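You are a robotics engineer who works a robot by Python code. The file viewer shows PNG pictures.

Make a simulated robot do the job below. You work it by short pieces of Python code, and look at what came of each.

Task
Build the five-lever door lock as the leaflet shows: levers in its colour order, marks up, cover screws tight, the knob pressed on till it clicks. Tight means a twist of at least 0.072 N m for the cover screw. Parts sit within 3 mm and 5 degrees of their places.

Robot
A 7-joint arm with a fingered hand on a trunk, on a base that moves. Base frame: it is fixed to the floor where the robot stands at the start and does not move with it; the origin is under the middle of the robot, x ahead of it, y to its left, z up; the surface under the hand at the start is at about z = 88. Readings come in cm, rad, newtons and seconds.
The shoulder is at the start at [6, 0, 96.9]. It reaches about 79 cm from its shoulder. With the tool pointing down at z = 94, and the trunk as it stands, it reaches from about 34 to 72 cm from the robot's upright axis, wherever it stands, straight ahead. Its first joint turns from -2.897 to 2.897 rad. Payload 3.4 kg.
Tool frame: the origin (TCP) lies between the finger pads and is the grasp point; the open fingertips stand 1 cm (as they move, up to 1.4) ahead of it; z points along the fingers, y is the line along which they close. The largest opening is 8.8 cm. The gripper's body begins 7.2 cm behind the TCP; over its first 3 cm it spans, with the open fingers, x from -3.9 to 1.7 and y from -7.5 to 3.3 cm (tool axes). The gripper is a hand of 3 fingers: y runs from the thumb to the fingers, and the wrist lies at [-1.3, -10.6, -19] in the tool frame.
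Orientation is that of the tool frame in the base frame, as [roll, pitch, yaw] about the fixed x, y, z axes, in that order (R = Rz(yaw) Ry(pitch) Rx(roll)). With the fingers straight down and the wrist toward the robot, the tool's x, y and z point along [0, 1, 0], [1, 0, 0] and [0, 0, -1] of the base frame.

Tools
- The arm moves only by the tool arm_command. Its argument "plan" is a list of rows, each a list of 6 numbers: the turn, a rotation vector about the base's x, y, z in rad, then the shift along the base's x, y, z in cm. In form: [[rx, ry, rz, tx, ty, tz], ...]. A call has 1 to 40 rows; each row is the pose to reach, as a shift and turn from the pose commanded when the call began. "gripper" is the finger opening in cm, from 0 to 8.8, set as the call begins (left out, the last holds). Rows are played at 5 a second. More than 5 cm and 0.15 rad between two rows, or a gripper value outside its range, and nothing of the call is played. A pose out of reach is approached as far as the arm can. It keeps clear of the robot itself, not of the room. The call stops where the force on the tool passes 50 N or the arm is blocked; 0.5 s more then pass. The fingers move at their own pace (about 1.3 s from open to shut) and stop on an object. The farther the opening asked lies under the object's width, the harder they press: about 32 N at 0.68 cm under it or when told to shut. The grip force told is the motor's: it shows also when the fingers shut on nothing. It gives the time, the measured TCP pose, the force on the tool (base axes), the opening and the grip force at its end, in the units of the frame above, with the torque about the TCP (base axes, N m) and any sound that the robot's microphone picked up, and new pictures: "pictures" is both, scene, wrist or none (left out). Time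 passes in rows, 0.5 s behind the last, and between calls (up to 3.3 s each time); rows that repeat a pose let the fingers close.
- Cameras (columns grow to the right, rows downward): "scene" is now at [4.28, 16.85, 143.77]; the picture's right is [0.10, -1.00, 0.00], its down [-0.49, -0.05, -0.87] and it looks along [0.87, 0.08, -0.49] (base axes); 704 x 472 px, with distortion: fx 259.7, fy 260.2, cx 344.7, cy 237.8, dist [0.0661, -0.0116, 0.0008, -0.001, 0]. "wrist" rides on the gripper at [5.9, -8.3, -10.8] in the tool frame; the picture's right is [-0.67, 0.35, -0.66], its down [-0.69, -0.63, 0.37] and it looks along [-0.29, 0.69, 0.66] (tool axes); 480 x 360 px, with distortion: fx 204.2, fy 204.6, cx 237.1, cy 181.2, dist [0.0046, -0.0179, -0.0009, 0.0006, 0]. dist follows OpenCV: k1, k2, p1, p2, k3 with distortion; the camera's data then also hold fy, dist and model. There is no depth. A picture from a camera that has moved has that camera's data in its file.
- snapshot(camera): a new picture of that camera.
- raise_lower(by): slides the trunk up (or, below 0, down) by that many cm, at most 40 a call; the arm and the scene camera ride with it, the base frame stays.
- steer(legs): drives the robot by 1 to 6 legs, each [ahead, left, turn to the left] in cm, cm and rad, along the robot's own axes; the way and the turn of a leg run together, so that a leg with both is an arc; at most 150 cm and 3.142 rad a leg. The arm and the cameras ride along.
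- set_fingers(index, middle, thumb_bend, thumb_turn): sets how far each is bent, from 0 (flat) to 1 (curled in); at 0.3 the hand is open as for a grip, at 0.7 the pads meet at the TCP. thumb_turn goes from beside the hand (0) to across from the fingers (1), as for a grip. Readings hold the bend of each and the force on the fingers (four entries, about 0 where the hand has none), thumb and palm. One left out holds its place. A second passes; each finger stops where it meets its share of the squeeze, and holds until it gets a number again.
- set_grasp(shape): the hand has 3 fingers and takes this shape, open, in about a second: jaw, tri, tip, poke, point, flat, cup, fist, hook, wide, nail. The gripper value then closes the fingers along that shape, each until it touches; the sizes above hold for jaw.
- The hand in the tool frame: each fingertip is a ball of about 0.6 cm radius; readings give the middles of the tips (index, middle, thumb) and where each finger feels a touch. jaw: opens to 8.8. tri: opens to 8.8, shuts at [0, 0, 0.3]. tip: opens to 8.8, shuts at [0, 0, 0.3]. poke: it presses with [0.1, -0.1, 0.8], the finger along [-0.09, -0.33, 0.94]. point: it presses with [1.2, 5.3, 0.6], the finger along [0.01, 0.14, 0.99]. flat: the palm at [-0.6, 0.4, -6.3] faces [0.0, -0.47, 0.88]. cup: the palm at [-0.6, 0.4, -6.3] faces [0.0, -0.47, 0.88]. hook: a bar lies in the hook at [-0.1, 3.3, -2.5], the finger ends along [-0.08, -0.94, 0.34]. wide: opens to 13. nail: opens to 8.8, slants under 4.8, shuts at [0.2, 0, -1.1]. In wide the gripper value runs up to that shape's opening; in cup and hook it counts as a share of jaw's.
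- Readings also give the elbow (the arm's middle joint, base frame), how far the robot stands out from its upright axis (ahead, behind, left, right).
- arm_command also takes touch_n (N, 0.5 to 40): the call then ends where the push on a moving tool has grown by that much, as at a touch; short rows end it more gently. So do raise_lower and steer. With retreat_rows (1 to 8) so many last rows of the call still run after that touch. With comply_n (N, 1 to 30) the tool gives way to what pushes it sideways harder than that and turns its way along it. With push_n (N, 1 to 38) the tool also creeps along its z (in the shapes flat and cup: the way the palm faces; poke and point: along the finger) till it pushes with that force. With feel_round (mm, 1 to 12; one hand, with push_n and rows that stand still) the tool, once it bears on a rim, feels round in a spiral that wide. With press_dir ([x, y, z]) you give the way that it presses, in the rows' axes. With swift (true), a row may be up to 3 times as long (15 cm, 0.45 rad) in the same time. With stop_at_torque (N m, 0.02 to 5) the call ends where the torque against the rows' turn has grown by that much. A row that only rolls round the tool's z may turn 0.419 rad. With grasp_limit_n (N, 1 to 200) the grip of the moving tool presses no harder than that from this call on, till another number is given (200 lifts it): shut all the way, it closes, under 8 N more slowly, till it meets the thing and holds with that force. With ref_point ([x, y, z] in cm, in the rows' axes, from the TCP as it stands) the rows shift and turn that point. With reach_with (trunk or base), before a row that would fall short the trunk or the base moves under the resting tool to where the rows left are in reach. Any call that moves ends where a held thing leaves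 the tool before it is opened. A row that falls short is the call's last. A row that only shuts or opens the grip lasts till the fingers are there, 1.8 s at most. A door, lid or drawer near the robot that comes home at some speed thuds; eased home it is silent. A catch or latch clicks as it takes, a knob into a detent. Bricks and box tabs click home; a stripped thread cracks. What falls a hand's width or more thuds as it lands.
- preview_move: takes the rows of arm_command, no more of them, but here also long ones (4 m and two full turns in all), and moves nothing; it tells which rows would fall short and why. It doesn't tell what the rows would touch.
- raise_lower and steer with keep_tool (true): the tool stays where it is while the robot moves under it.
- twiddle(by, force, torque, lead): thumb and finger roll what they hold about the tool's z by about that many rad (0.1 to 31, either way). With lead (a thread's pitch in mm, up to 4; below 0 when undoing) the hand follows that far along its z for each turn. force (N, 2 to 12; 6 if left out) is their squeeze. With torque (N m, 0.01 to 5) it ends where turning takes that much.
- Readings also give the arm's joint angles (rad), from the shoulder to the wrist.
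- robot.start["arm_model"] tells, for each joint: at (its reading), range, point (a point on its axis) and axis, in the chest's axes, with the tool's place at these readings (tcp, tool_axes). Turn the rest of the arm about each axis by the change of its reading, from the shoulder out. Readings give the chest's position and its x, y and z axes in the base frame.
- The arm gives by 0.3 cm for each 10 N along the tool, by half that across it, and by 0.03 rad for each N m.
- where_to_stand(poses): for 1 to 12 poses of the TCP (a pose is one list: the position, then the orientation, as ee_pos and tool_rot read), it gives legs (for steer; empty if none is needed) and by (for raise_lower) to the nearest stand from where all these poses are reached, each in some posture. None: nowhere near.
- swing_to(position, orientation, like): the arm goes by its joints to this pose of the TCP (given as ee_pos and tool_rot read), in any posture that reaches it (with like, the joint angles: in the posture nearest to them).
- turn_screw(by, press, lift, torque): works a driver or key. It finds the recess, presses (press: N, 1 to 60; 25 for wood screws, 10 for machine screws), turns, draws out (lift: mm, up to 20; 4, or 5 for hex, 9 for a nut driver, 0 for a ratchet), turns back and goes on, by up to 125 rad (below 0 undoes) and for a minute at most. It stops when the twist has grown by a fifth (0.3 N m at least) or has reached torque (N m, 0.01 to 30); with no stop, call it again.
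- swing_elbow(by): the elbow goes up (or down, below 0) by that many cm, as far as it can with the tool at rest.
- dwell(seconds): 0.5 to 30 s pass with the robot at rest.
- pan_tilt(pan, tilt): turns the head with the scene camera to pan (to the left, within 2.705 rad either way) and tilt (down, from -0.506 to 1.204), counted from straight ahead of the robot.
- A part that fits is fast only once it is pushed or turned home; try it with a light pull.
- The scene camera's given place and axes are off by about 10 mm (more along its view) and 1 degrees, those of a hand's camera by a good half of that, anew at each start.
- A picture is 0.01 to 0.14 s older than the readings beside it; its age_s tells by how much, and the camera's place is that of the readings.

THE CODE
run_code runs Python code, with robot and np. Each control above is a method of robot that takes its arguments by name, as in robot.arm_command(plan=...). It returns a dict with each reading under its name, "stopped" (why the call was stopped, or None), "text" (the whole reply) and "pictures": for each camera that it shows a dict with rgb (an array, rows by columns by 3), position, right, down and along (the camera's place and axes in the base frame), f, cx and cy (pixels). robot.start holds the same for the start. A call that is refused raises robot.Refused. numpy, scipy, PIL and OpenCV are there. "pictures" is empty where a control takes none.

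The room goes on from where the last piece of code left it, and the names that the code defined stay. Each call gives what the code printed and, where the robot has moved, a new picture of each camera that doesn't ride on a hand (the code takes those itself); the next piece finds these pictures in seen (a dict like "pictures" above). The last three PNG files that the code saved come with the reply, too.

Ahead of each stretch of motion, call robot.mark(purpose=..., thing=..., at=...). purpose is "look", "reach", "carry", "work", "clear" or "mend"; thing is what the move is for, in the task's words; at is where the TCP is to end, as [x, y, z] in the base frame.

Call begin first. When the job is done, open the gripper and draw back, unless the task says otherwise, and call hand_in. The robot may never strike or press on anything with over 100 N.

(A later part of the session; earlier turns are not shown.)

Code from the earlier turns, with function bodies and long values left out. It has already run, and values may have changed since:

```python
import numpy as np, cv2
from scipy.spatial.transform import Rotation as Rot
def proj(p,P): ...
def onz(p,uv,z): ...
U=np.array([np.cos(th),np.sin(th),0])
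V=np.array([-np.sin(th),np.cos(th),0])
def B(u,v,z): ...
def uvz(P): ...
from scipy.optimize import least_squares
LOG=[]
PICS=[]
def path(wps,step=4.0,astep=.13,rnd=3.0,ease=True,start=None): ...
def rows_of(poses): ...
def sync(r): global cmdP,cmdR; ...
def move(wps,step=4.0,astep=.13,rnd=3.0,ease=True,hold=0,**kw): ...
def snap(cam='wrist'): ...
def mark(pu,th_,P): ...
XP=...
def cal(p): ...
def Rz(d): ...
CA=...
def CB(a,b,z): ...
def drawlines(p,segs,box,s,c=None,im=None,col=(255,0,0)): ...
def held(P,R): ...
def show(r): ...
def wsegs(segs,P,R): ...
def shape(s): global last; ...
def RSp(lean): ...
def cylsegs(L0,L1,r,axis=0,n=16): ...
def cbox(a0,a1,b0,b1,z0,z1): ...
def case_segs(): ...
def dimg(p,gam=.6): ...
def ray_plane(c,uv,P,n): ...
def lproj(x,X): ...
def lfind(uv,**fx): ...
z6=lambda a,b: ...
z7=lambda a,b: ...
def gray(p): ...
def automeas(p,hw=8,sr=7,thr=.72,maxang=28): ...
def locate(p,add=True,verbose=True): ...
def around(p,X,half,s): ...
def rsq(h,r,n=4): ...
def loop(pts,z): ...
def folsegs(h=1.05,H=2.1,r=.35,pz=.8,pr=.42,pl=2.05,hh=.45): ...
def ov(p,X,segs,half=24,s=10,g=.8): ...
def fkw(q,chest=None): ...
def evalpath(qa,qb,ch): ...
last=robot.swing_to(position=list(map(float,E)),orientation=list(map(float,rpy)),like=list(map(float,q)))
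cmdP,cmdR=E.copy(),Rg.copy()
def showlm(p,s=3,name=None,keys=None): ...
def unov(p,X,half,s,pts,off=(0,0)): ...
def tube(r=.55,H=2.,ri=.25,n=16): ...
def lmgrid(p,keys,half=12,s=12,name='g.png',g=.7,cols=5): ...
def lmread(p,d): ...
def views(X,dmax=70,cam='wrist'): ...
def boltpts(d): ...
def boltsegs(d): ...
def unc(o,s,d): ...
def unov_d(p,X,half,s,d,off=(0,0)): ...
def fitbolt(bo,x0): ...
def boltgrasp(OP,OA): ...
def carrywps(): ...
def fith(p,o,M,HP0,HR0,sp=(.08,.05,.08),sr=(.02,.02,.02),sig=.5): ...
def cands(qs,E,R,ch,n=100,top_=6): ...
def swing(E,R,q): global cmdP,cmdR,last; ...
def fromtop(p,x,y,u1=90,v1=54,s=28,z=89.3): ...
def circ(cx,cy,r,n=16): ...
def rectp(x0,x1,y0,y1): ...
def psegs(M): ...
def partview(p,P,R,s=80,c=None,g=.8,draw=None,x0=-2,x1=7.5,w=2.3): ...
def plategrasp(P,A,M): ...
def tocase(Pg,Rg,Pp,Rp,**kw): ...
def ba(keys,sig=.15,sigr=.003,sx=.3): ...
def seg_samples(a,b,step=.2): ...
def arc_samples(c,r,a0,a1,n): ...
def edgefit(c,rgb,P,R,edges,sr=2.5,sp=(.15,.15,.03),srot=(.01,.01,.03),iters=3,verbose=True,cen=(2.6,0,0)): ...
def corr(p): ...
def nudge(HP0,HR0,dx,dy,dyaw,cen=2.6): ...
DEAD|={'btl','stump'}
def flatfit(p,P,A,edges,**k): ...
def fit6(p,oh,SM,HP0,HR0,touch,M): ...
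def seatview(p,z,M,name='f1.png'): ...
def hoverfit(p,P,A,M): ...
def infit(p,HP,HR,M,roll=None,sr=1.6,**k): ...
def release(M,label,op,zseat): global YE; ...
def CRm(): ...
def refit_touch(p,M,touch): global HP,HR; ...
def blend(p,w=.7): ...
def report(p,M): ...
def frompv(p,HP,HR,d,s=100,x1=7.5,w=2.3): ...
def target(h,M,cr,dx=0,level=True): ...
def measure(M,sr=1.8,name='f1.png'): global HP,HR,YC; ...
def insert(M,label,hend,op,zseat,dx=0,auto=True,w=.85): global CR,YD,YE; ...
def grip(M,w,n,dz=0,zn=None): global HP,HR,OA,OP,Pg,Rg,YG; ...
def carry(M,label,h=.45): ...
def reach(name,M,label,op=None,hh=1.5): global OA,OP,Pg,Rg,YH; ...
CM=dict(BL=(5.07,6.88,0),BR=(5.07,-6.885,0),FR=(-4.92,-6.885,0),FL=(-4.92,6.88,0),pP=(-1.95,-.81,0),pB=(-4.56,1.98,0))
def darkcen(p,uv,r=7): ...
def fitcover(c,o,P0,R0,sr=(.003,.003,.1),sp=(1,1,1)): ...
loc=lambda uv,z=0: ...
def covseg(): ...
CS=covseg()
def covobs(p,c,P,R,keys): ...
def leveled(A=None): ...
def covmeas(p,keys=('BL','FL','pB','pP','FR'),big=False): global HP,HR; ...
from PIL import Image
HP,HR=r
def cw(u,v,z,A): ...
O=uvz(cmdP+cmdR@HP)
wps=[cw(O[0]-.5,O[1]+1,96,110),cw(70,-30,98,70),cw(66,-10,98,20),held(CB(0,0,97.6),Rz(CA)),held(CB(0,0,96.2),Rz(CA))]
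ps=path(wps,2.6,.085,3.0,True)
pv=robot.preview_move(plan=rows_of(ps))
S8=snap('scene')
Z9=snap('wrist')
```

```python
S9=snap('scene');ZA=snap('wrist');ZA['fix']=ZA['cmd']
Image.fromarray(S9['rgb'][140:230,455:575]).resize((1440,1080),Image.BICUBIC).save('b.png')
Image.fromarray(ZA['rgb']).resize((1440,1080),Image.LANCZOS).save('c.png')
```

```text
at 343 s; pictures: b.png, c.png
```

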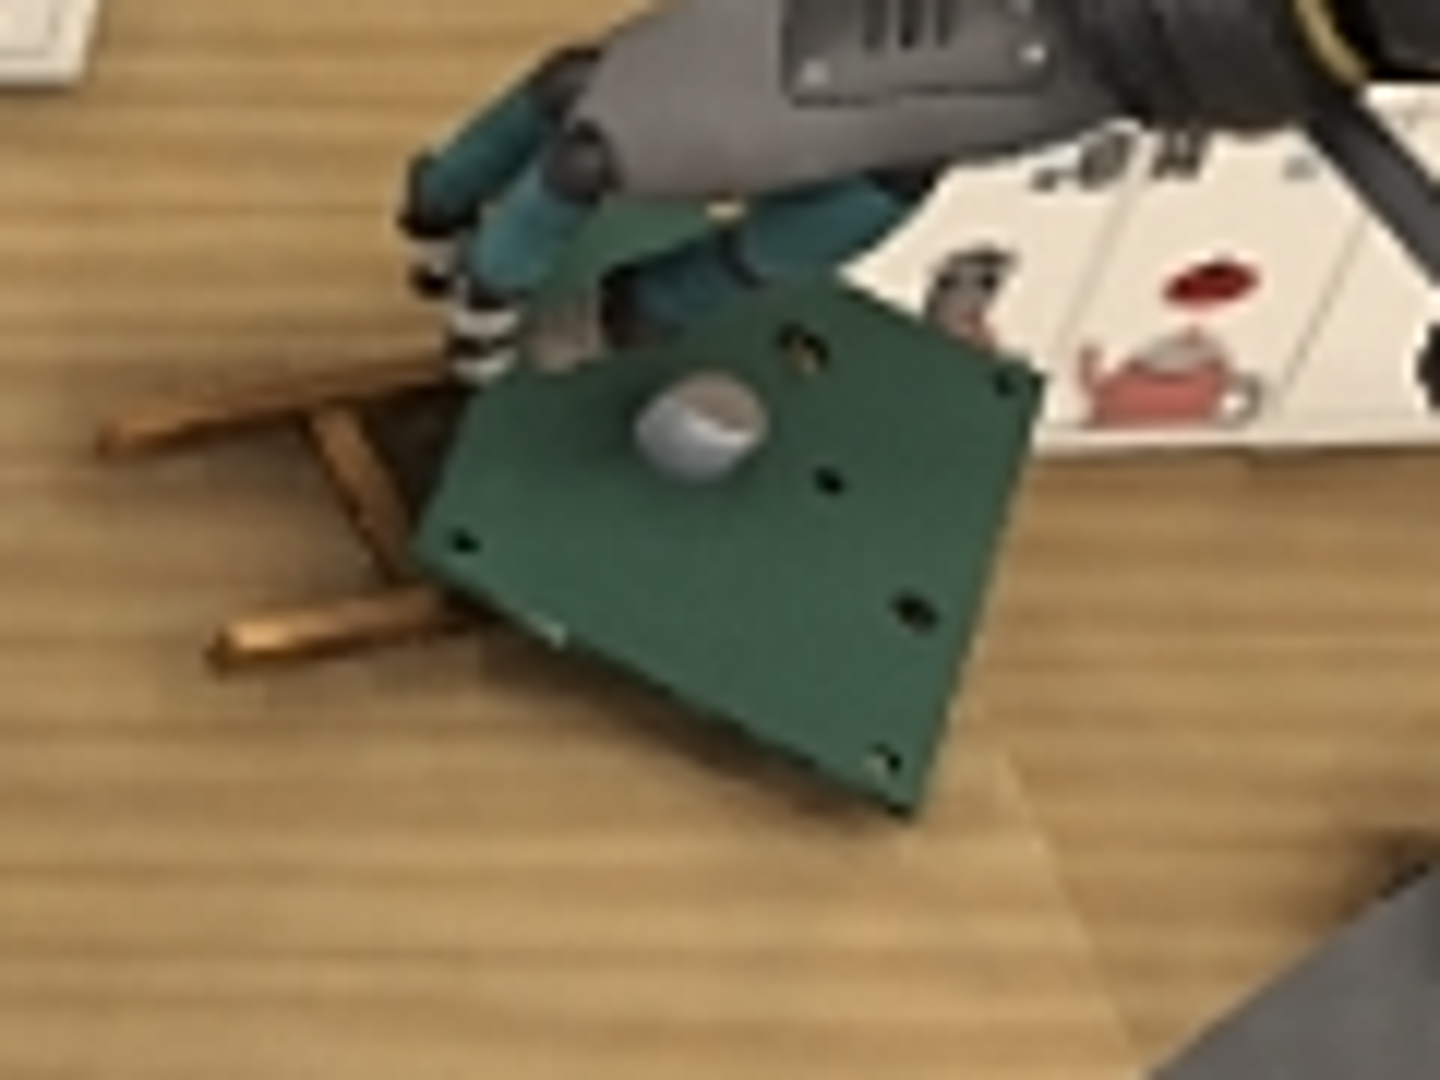

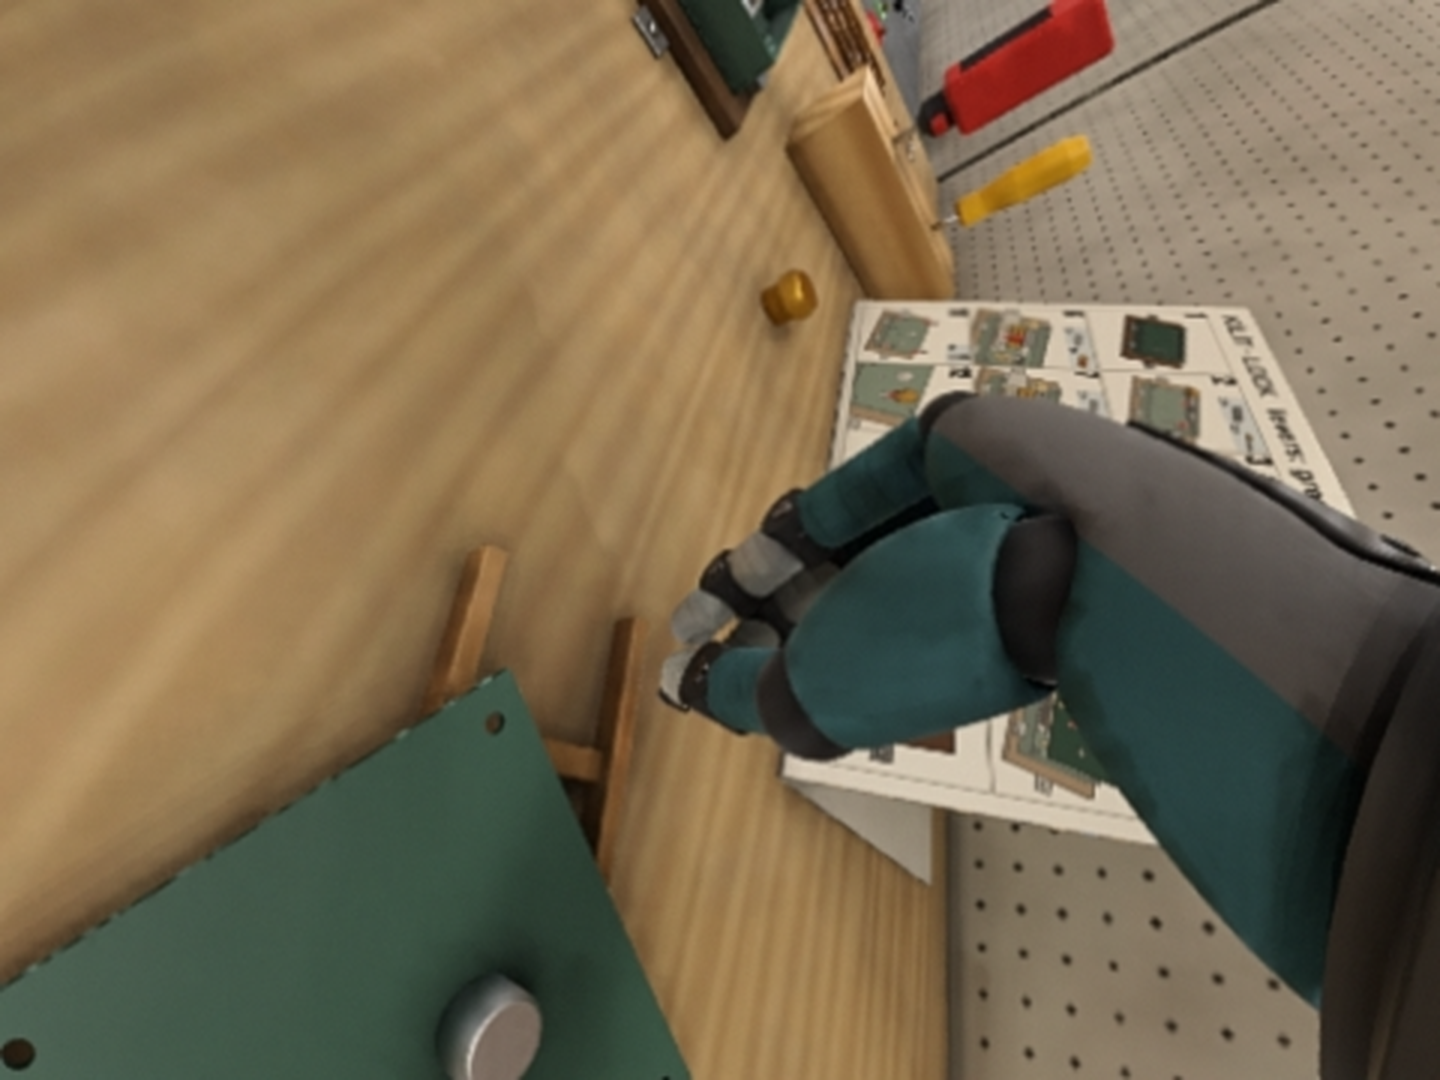

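```python
CM['sp']=np.array([-.36,-4.81,0]);CM['bt']=np.array([1.42,.5,1.45])
def px(o,s,d): return {k:np.array(o)+(np.array(v)+.5)/s-.5 for k,v in d.items()}
oS=px((455,140),12,dict(BL=(462,541),FL=(886,760),FR=(1005,385),pP=(829,481),pB=(914,611),sp=(803,348)))
oW=px((0,0),3,dict(BL=(494,722),FL=(18,1053),bt=(503,1041)))
cS,cW=cal(S9),cal(ZA)
def fit2(obs,P0,R0):
    def f(x):
        R=Rot.from_rotvec(x[3:6]).as_matrix()@R0;r=[]
        for j,(c,o,free) in enumerate(obs):
            for k in o: r+=list((proj(c,P0+x[:3]+R@np.array(CM[k]))-o[k]+(x[6:8] if free else 0))/.3)
        return np.r_[r,x[6:8]/1.5]
    s=least_squares(f,np.zeros(8));print(np.round(s.fun*.3,1),s.x[6:]);return P0+s.x[:3],Rot.from_rotvec(s.x[3:6]).as_matrix()@R0
CP2,CR2=fit2([(cS,oS,1),(cW,oW,0)],B(73,-55,89.5),Rz(130))
def covinfo(P,R):
    print('origin',uvz(P),'a up %.1f b up %.1f'%(np.degrees(np.arcsin(R[2,0])),np.degrees(np.arcsin(R[2,1]))),'yaw %.1f'%np.degrees(np.arctan2(R[:,0]@V,R[:,0]@U)))
    for n,(a,b) in dict(BL=(6.03,7.92),BR=(6.03,-7.92),FR=(-5.9,-7.92),FL=(-5.9,7.92)).items(): print(' ',n,uvz(P+R@np.array([a,b,-.3])))
    print('  boss',uvz(P+R@np.array([1.42,.5,0])))
covinfo(CP2,CR2)
for k,v in px((455,140),12,dict(e1=(1000,750),e2=(1140,1075))).items(): print(k,uvz(onz(cS,v,88.03)))
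for k,v in px((440,120),9,dict(e1=(580,0),e2=(640,160))).items(): print(k,uvz(onz(cS,v,88.03)))
for k,v in px((455,140),12,dict(r1=(115,435),r1b=(440,362),r2=(228,640),r2b=(440,598),x1=(325,420),x2=(410,545))).items(): print(k,uvz(onz(cS,v,89.14)))
for k,v in px((0,0),3,dict(r2=(484,548),r2b=(440,700),r1=(626,620),r1b=(604,860),x1=(598,750),x2=(548,740))).items(): print(k,uvz(onz(cW,v,89.14)))
Image.fromarray(drawlines(ZA,wsegs(CS,CP2,CR2),(0,160,280,360),5,c=cW)).save('f1.png')
```

```text
[-0.   0.3  0.4 -0.4 -0.3  0.   0.1  0.1  0.2 -0.1 -0.3  0.2 -0.4 -0.4  0.3 -0.3  0.2  0.7  0.1 -0.1] [ 0.632 -0.725]
origin [ 74.612 -56.788  88.829] a up 5.8 b up 6.3 yaw 58.1
  BL [ 71.039 -47.568  90.014]
  BR [ 84.5   -55.735  88.278]
  FR [ 78.23  -65.811  87.064]
  FL [ 64.769 -57.645  88.799]
  boss [ 74.934 -55.331  89.028]
e1 [ 67.238 -60.901  88.03 ]
e2 [ 58.845 -60.984  88.03 ]
e1 [ 99.614 -60.62   88.03 ]
e2 [ 91.627 -60.558  88.03 ]
r1 [ 75.815 -42.659  89.14 ]
r1b [ 77.861 -50.72   89.14 ]
r2 [ 69.79  -43.973  89.14 ]
r2b [ 70.889 -48.991  89.14 ]
x1 [ 76.159 -47.634  89.14 ]
x2 [ 72.421 -48.694  89.14 ]
r2 [ 69.282 -44.307  89.14 ]
r2b [ 70.247 -48.837  89.14 ]
r1 [ 75.315 -43.225  89.14 ]
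r1b [ 77.639 -50.81   89.14 ]
x1 [ 75.993 -47.88   89.14 ]
x2 [ 73.988 -48.38   89.14 ]
at 343 s; pictures: f1.png
```

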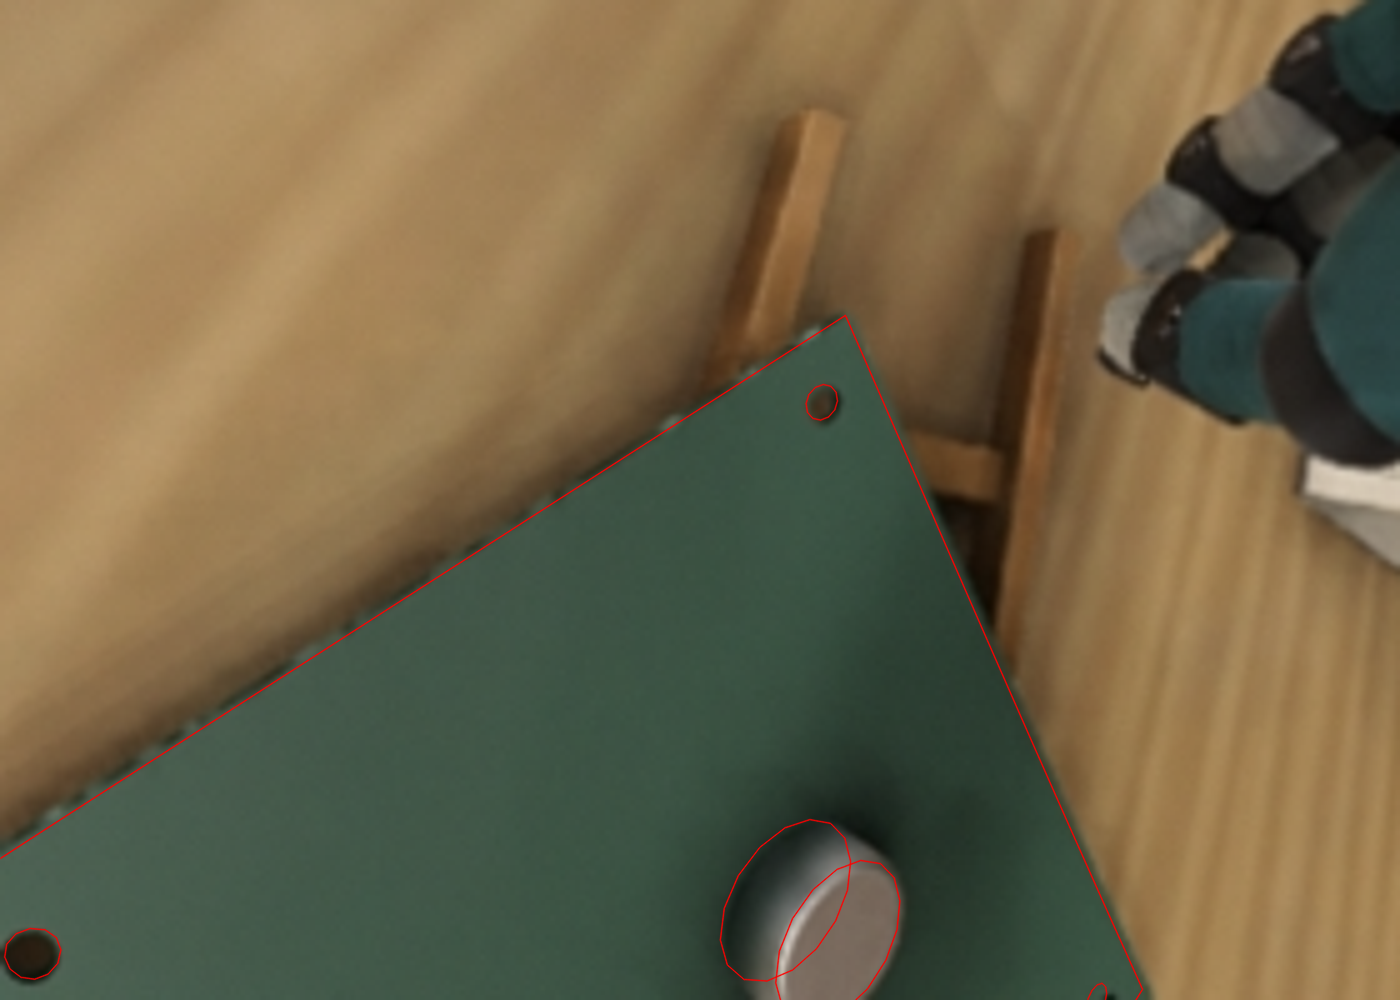

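```python
for c,R,l in LOG[-9:]:
    print(l['time_s'],uvz(c),l['ft_force'],l['wrist_torque'],l['width'],l['grip_force'],l['bend'],l['finger forces'],l['fingertips'],l.get('touch'))
seenw=set()
for c,R,l in LOG:
    k=(l['shape'],round(l['width']*2)/2)
    if k not in seenw and max(l['finger forces'])<.5: seenw.add(k);print(k,l['width'],l['bend'],l['fingertips'])
```

```text
328.8 [61.069  3.388 92.596] [0.7, -2.3, 1.2] [0.04, -0.02, 0.0] 8.08 0.2 [0.33, 0.35, 0.33, 0.98] [0.1, 3.2, 0.0, 0.0, 0.1, 0.1] [[0.51, 4.53, 0.47], [-0.89, 4.56, 0.41], [-0.08, -4.62, 0.23]] [None, [-0.64, 4.68, 1.07], None]
330.3 [61.069  3.388 98.496] [0.3, -0.1, -0.4] [-0.03, 0.02, 0.02] 8.08 0.0 [0.33, 0.33, 0.33, 0.97] [0.1, 0.0, 0.1, 0.0, 0.1, 0.0] [[0.51, 4.53, 0.47], [-0.95, 4.69, 0.29], [0.03, -4.71, 0.19]] None
335.0 [ 73.3 -48.4  96. ] [0.4, 0.1, 0.2] [-0.01, 0.0, 0.01] 3.87 0.0 [0.53, 0.53, 0.52, 1.0] [0.1, 0.0, 0.0, 0.0, 0.1, 0.0] [[0.47, 2.49, 0.33], [-0.87, 2.49, 0.36], [0.03, -2.59, 0.21]] None
336.3 [ 72.809 -48.273  90.766] [-1.1, -0.2, 0.2] [0.0, -0.02, 0.01] 3.52 0.0 [0.55, 0.55, 0.54, 1.0] [0.0, 0.1, 0.1, 0.0, 0.1, 0.1] [[0.49, 2.15, 0.26], [-0.88, 2.29, 0.3], [-0.02, -2.39, 0.12]] None
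337.1 [ 72.714 -48.304  90.547] [0.2, 0.4, 1.2] [0.01, -0.01, 0.02] 3.51 0.1 [0.55, 0.55, 0.54, 1.0] [0.1, 0.1, 0.0, 0.1, 0.8, 0.1] [[0.49, 2.15, 0.26], [-0.88, 2.29, 0.3], [-0.02, -2.39, 0.12]] [None, None, [0.3, -2.67, 0.95]]
338.4 [ 72.714 -48.304  90.547] [-0.5, 0.1, 0.3] [-0.01, 0.01, 0.02] 1.75 19.7 [0.65, 0.63, 0.62, 1.0] [9.1, 6.0, 0.0, 0.0, 14.4, 0.0] [[0.5, 1.29, 0.16], [-1.05, 1.46, 0.18], [0.11, -1.3, 0.08]] [[0.24, 1.03, 0.23], [-0.71, 1.12, 0.22], [-0.09, -0.84, 0.14]]
339.7 [ 72.714 -48.304  92.547] [0.4, 0.6, -4.7] [0.03, 0.03, 0.01] 1.13 21.6 [0.66, 0.63, 0.63, 1.0] [16.6, 11.2, 0.0, 0.0, 22.7, 0.1] [[0.19, 1.12, 0.28], [-1.13, 1.25, 0.43], [0.01, -1.33, 0.21]] [[0.08, 0.87, 0.29], [-0.86, 1.0, 0.38], [-0.14, -1.03, 0.19]]
340.8 [ 72.714 -48.304  92.847] [0.0, -1.3, -4.6] [0.08, 0.05, 0.0] 1.03 32.0 [0.68, 0.62, 0.63, 1.0] [19.2, 15.6, 0.0, 0.0, 28.3, 0.0] [[0.51, 0.95, 0.32], [-0.72, 1.33, 0.43], [-0.17, -1.27, 0.19]] [[0.36, 0.74, 0.48], [-0.67, 1.14, 0.38], [-0.31, -0.98, 0.21]]
342.3 [ 72.208 -47.271  96.582] [-0.3, 0.8, -0.1] [-0.05, 0.02, 0.01] 0.98 31.9 [0.71, 0.71, 0.68, 0.99] [0.1, 0.0, 0.1, 0.0, 0.0, 0.1] [[0.43, 0.62, 0.06], [-1.17, 0.61, 0.04], [0.7, 0.18, -0.37]] None
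('nail', 2.0) 2.18 [0.71, 0.93, 0.5, 1.0] [[0.13, 1.68, -1.1], [-0.8, -0.38, -3.89], [0.13, -1.67, -1.07]]
('jaw', 3.0) 2.89 [0.56, 0.57, 0.57, 1.0] [[0.49, 2.14, 0.29], [-0.92, 2.0, 0.28], [-0.01, -2.21, 0.21]]
('jaw', 2.0) 1.86 [0.62, 0.62, 0.61, 1.0] [[0.5, 1.51, 0.4], [-1.0, 1.51, 0.31], [0.09, -1.59, 0.27]]
('tip', 2.5) 2.34 [0.59, 0.93, 0.6, 1.0] [[0.04, 1.67, 0.26], [-0.77, -0.33, -4.02], [0.03, -1.72, 0.16]]
('tip', 1.5) 1.26 [0.63, 0.93, 0.65, 1.0] [[-0.08, 1.19, 0.32], [-0.65, -0.32, -3.92], [-0.05, -1.26, 0.31]]
('tip', 0.0) 0.01 [0.69, 0.95, 0.7, 1.0] [[0.16, 0.29, 0.24], [-0.71, -0.33, -4.23], [-0.06, -0.54, 0.32]]
('jaw', 2.5) 2.32 [0.6, 0.59, 0.59, 1.0] [[0.45, 1.73, 0.34], [-0.88, 1.7, 0.26], [0.0, -1.71, 0.13]]
('tip', 2.0) 2.04 [0.6, 0.94, 0.62, 1.0] [[0.0, 1.62, 0.24], [-0.67, -0.35, -4.11], [-0.02, -1.64, 0.38]]
('jaw', 4.0) 4.21 [0.51, 0.51, 0.51, 1.0] [[0.53, 2.67, 0.33], [-0.91, 2.68, 0.33], [0.0, -2.78, 0.33]]
('jaw', 8.0) 8.21 [0.31, 0.32, 0.33, 0.97] [[0.58, 4.79, 0.31], [-0.9, 4.79, 0.36], [0.04, -4.9, 0.16]]
('jaw', 6.5) 6.71 [0.38, 0.38, 0.4, 0.98] [[0.45, 4.26, 0.33], [-0.88, 4.09, 0.28], [-0.01, -4.25, 0.25]]
('jaw', 7.5) 7.49 [0.36, 0.37, 0.36, 0.98] [[0.46, 4.29, 0.42], [-0.89, 4.32, 0.4], [-0.08, -4.38, 0.2]]
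('jaw', 8.5) 8.59 [0.31, 0.31, 0.31, 0.97] [[0.51, 4.81, 0.33], [-0.92, 4.86, 0.29], [-0.02, -4.92, 0.17]]
('jaw', 7.0) 7.21 [0.37, 0.37, 0.38, 0.98] [[0.55, 4.23, 0.44], [-0.98, 4.16, 0.29], [-0.04, -4.37, 0.14]]
('jaw', 6.0) 5.77 [0.43, 0.44, 0.44, 0.99] [[0.52, 3.58, 0.31], [-0.96, 3.49, 0.33], [-0.02, -3.64, 0.2]]
('jaw', 3.5) 3.52 [0.55, 0.55, 0.54, 1.0] [[0.49, 2.15, 0.26], [-0.88, 2.29, 0.3], [-0.02, -2.39, 0.12]]
('jaw', 1.0) 0.98 [0.71, 0.71, 0.68, 0.99] [[0.43, 0.62, 0.06], [-1.17, 0.61, 0.04], [0.7, 0.18, -0.37]]
at 343 s; pictures: none, as the robot has not moved
```

```python
def egrip(phi=13,zf=.68,zt=-.5,tilt=0):
    d=np.array([np.cos(np.radians(phi)),np.sin(np.radians(phi)),0]);bo=np.array([1.42,.5,0])
    F=bo+1.52*d+[0,0,zf];T=bo-d*(7.92/d[0])+[0,0,zt];L=np.linalg.norm(F-T)
    Ft=np.array([-.2,L/2,.32]);Tt=np.array([0,-L/2,.17])
    def fr(y,zz):
        y=y/np.linalg.norm(y);x=np.cross(y,zz);x/=np.linalg.norm(x);return np.c_[x,y,np.cross(x,y)]
    R=fr(F-T,np.array([0,0,-1.]))@Rot.from_rotvec([0,-np.radians(tilt),0]).as_matrix()@fr(Ft-Tt,np.array([0,0,1.])).T
    return F-R@Ft,R,L
gP,gR,L=egrip();print(gP,gR,L)
GP,GR=CP2+CR2@gP,CR2@gR;print(uvz(GP),[uvz(GR[:,i]) for i in range(3)],'wrist',uvz(GP+GR@np.array([-1.3,-10.6,-19])),'cam',uvz(GP+GR@np.array([5.9,-8.3,-10.8])))
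print(robot.preview_move(plan=rows_of([(GP+[0,0,4],GR),(GP,GR)]))['text'])
cS=cal(S9)
for k,v in px((0,0),2,dict(greyfoot=(443,642),purplefoot=(400,645))).items(): print(k,uvz(onz(cS,v,0)))
print(uvz(np.array(last['chest position'])))
Image.fromarray(S9['rgb'][250:400,300:700]).resize((1600,600),Image.BICUBIC).save('b.png')
sc=[p for p in PICS if p.get('cam')=='scene'];print([(p['id'],np.round(uvz(p['position']),0).tolist()) for p in sc])
Image.fromarray(robot.start['pictures']['scene']['rgb']).resize((1408,944),Image.BICUBIC).save('a.png')
```

```text
[-1.858 -0.154  0.332] [[-0.245  0.96   0.133]
 [ 0.97   0.243  0.031]
 [-0.003  0.137 -0.991]] 9.720218284311631
[ 73.78  -58.485  88.951] [array([-0.953,  0.294,  0.079]), array([0.304, 0.917, 0.259]), array([ 0.004,  0.271, -0.963])] wrist [ 71.718 -73.734 104.387] cam [ 65.592 -67.289  97.657]
would fall short: row 1, 2 (row 1: the arm is stretched; short by 5.5 cm and 0.175 rad; no clear posture reaches the last pose from here; it does with the base 0.0 cm ahead and -20.0 to the left; with reach_with the robot looks for a place from which the rows are in reach)
fingertips at the last pose, as now bent (base frame): [[82.4, -44.1, 88.8], [83.9, -44.3, 88.8], [82.7, -45.5, 88.6]]
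greyfoot [51.502 58.77   0.   ]
purplefoot [51.011 69.916  0.   ]
[ 24.93  -24.065 107.23 ]
[(5, [27.0, 34.0, 138.0]), (7, [29.0, 38.0, 150.0]), (9, [29.0, 38.0, 149.0]), (11, [29.0, 38.0, 149.0]), (13, [29.0, 38.0, 149.0]), (16, [29.0, 38.0, 149.0]), (29, [14.0, 38.0, 149.0]), (44, [14.0, 38.0, 149.0]), (55, [14.0, 38.0, 149.0]), (70, [25.0, -3.0, 149.0]), (140, [26.0, -8.0, 149.0]), (147, [26.0, -8.0, 149.0]), (149, [26.0, -8.0, 149.0]), (151, [26.0, -8.0, 149.0])]
at 343 s; pictures: scene, b.png, a.png
```

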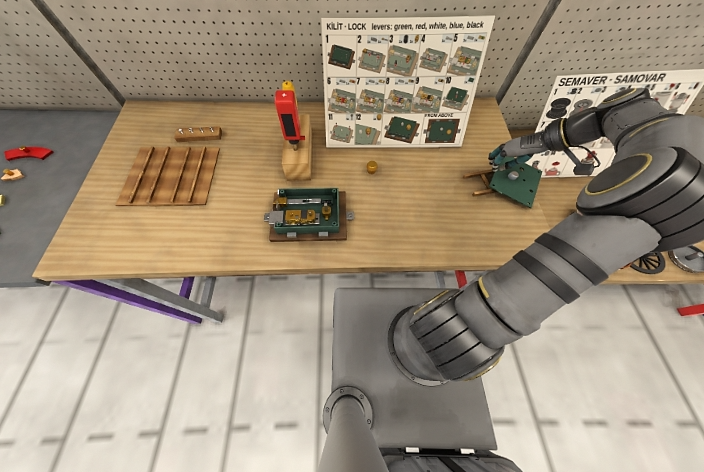

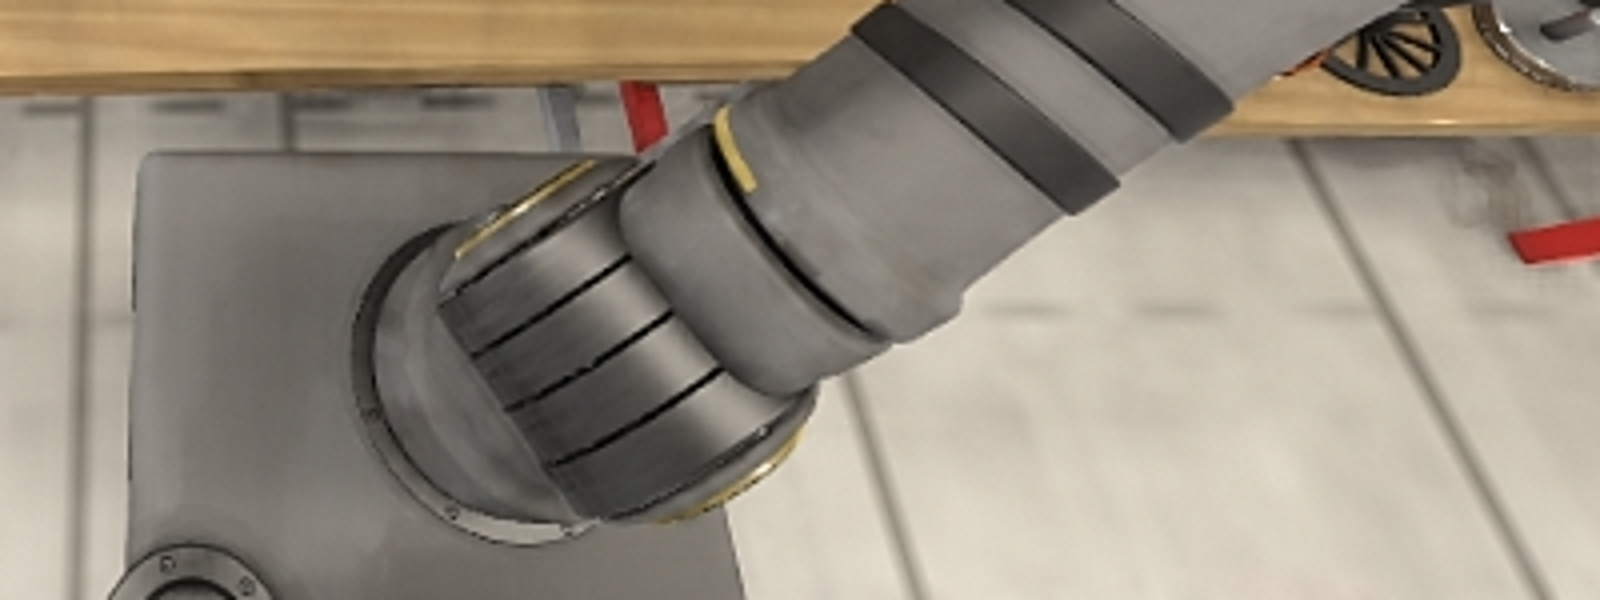

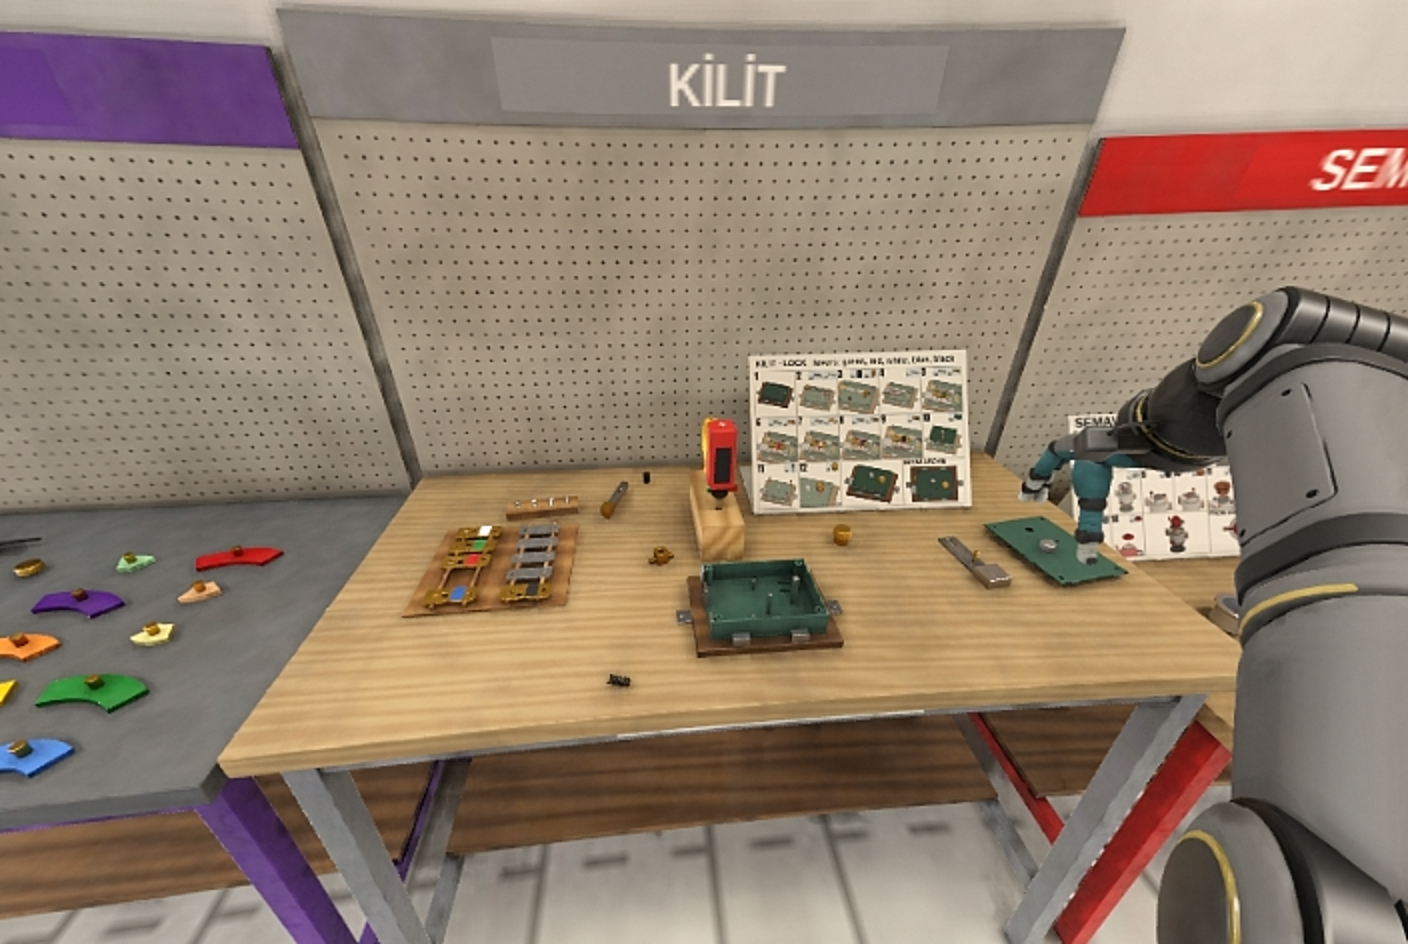

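```python
cS=cal(S9)
for k,v in px((0,0),2,dict(fe1=(100,556),fe2=(900,541))).items(): print(k,uvz(onz(cS,v,88.03)))
mark('mend','cover',GP)
last=robot.steer(legs=[[-6,0,0],[0,-23,0]],keep_tool=True);sync(last);show(last);print(last['stopped'],uvz(np.array(last['chest position'])),last['robot x, y, heading'],last['joint angles'])
print(robot.preview_move(plan=rows_of([(GP+[0,0,4],GR),(GP,GR)]))['text'])
Pf,Rf=CB(0,0,93.13)+Rz(CA)@gP,Rz(CA)@gR
print(robot.preview_move(plan=rows_of([(GP+[0,0,4],GR),(B(68,-30,98),Rz(35)@gR),(Pf+[0,0,4],Rf),(Pf,Rf)]))['text'])
```

```text
fe1 [46.937 59.382 88.03 ]
fe2 [ 47.664 -33.756  88.03 ]
t 345.0 uvz [ 72.155 -47.4    96.62 ] rot [-10.   -8.7  77. ] F [0.2 0.9 0. ] M [-0.03 -0.04 -0.03] w 0.1 g 0.1 ff [0.1, 0.1, 0.0, 0.0, 0.1, 0.0]
   > stopped in leg 1: the held thing left the tool
stopped in leg 1: the held thing left the tool; the commanded pose is now the measured one [ 24.902 -24.05  107.23 ] [28.63, -19.14, 0.165] [1.021, 0.737, 0.442, 1.3, 0.396, 1.311, -2.225]
would fall short: row 1, 2 (row 1: the arm is stretched; short by 5.4 cm and 0.175 rad; no clear posture reaches the last pose from here; it does with the base 0.0 cm ahead and -20.0 to the left; with reach_with the robot looks for a place from which the rows are in reach)
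fingertips at the last pose, as now bent (base frame): [[82.4, -43.9, 88.8], [83.9, -44.1, 88.8], [82.7, -45.4, 88.5]]
would fall short: row 1, 2, 3 (row 1: the arm is stretched; short by 5.4 cm and 0.175 rad; another posture of the arm reaches the last pose; with reach_with the robot looks for a place from which the rows are in reach)
fingertips at the last pose, as now bent (base frame): [[60.4, 13.0, 93.2], [61.0, 11.6, 93.3], [59.3, 11.9, 93.1]]
at 345 s; pictures: scene
```

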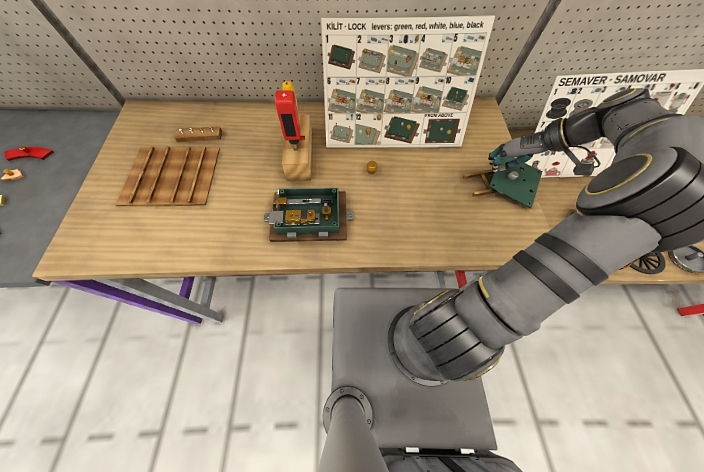

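```python
shape('wide');print(last['width'],last['fingertips'],last['bend'])
last=robot.steer(legs=[[-6,0,0],[0,-23,0]],keep_tool=True);sync(last);show(last);print(last['stopped'],uvz(np.array(last['chest position'])),last['robot x, y, heading'],last['joint angles'])
print(robot.preview_move(plan=rows_of([(GP+[0,0,4],GR),(GP,GR)]))['text'])
print(robot.preview_move(plan=rows_of([(GP+[0,0,4],GR),(B(68,-30,98),Rz(35)@gR),(Pf+[0,0,4],Rf),(Pf,Rf)]))['text'])
SA=snap('scene');ZB=snap('wrist')
Image.fromarray(SA['rgb']).resize((1408,944),Image.BICUBIC).save('a.png')
uv=proj(cal(SA),cmdP+[0,-4,0]).astype(int);print(uv)
Image.fromarray(SA['rgb'][uv[1]-45:uv[1]+65,uv[0]-70:uv[0]+70]).resize((1400,1100),Image.BICUBIC).save('b.png')
Image.fromarray(ZB['rgb']).resize((1440,1080),Image.LANCZOS).save('c.png')
```

```text
12.69 [[0.43, 6.88, -1.09], [-0.91, 6.78, -0.93], [-0.15, -6.88, -1.14]] [0.14, 0.17, 0.0, 1.0]
t 352.5 uvz [ 72.132 -47.761  96.66 ] rot [-10.   -8.7  76.8] F [-0.2 -0.5 -0.5] M [ 0.01 -0.   -0.06] w 12.97 g 0.1 ff [0.0, 0.0, 0.0, 0.0, 0.0, 0.0]
None [ 18.84  -47.259 107.14 ] [26.74, -42.96, 0.171] [0.684, 0.552, 0.579, 1.637, 0.478, 0.88, -1.915]
every row is in reach
fingertips at the last pose, as now bent (base frame): [[83.4, -38.3, 92.0], [84.9, -38.4, 91.8], [81.9, -51.9, 88.3]]
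every row is in reach
fingertips at the last pose, as now bent (base frame): [[65.9, 15.5, 95.6], [66.6, 14.2, 95.5], [53.4, 9.1, 93.8]]
[420 152]
at 352 s; pictures: scene, a.png, b.png, c.png
```

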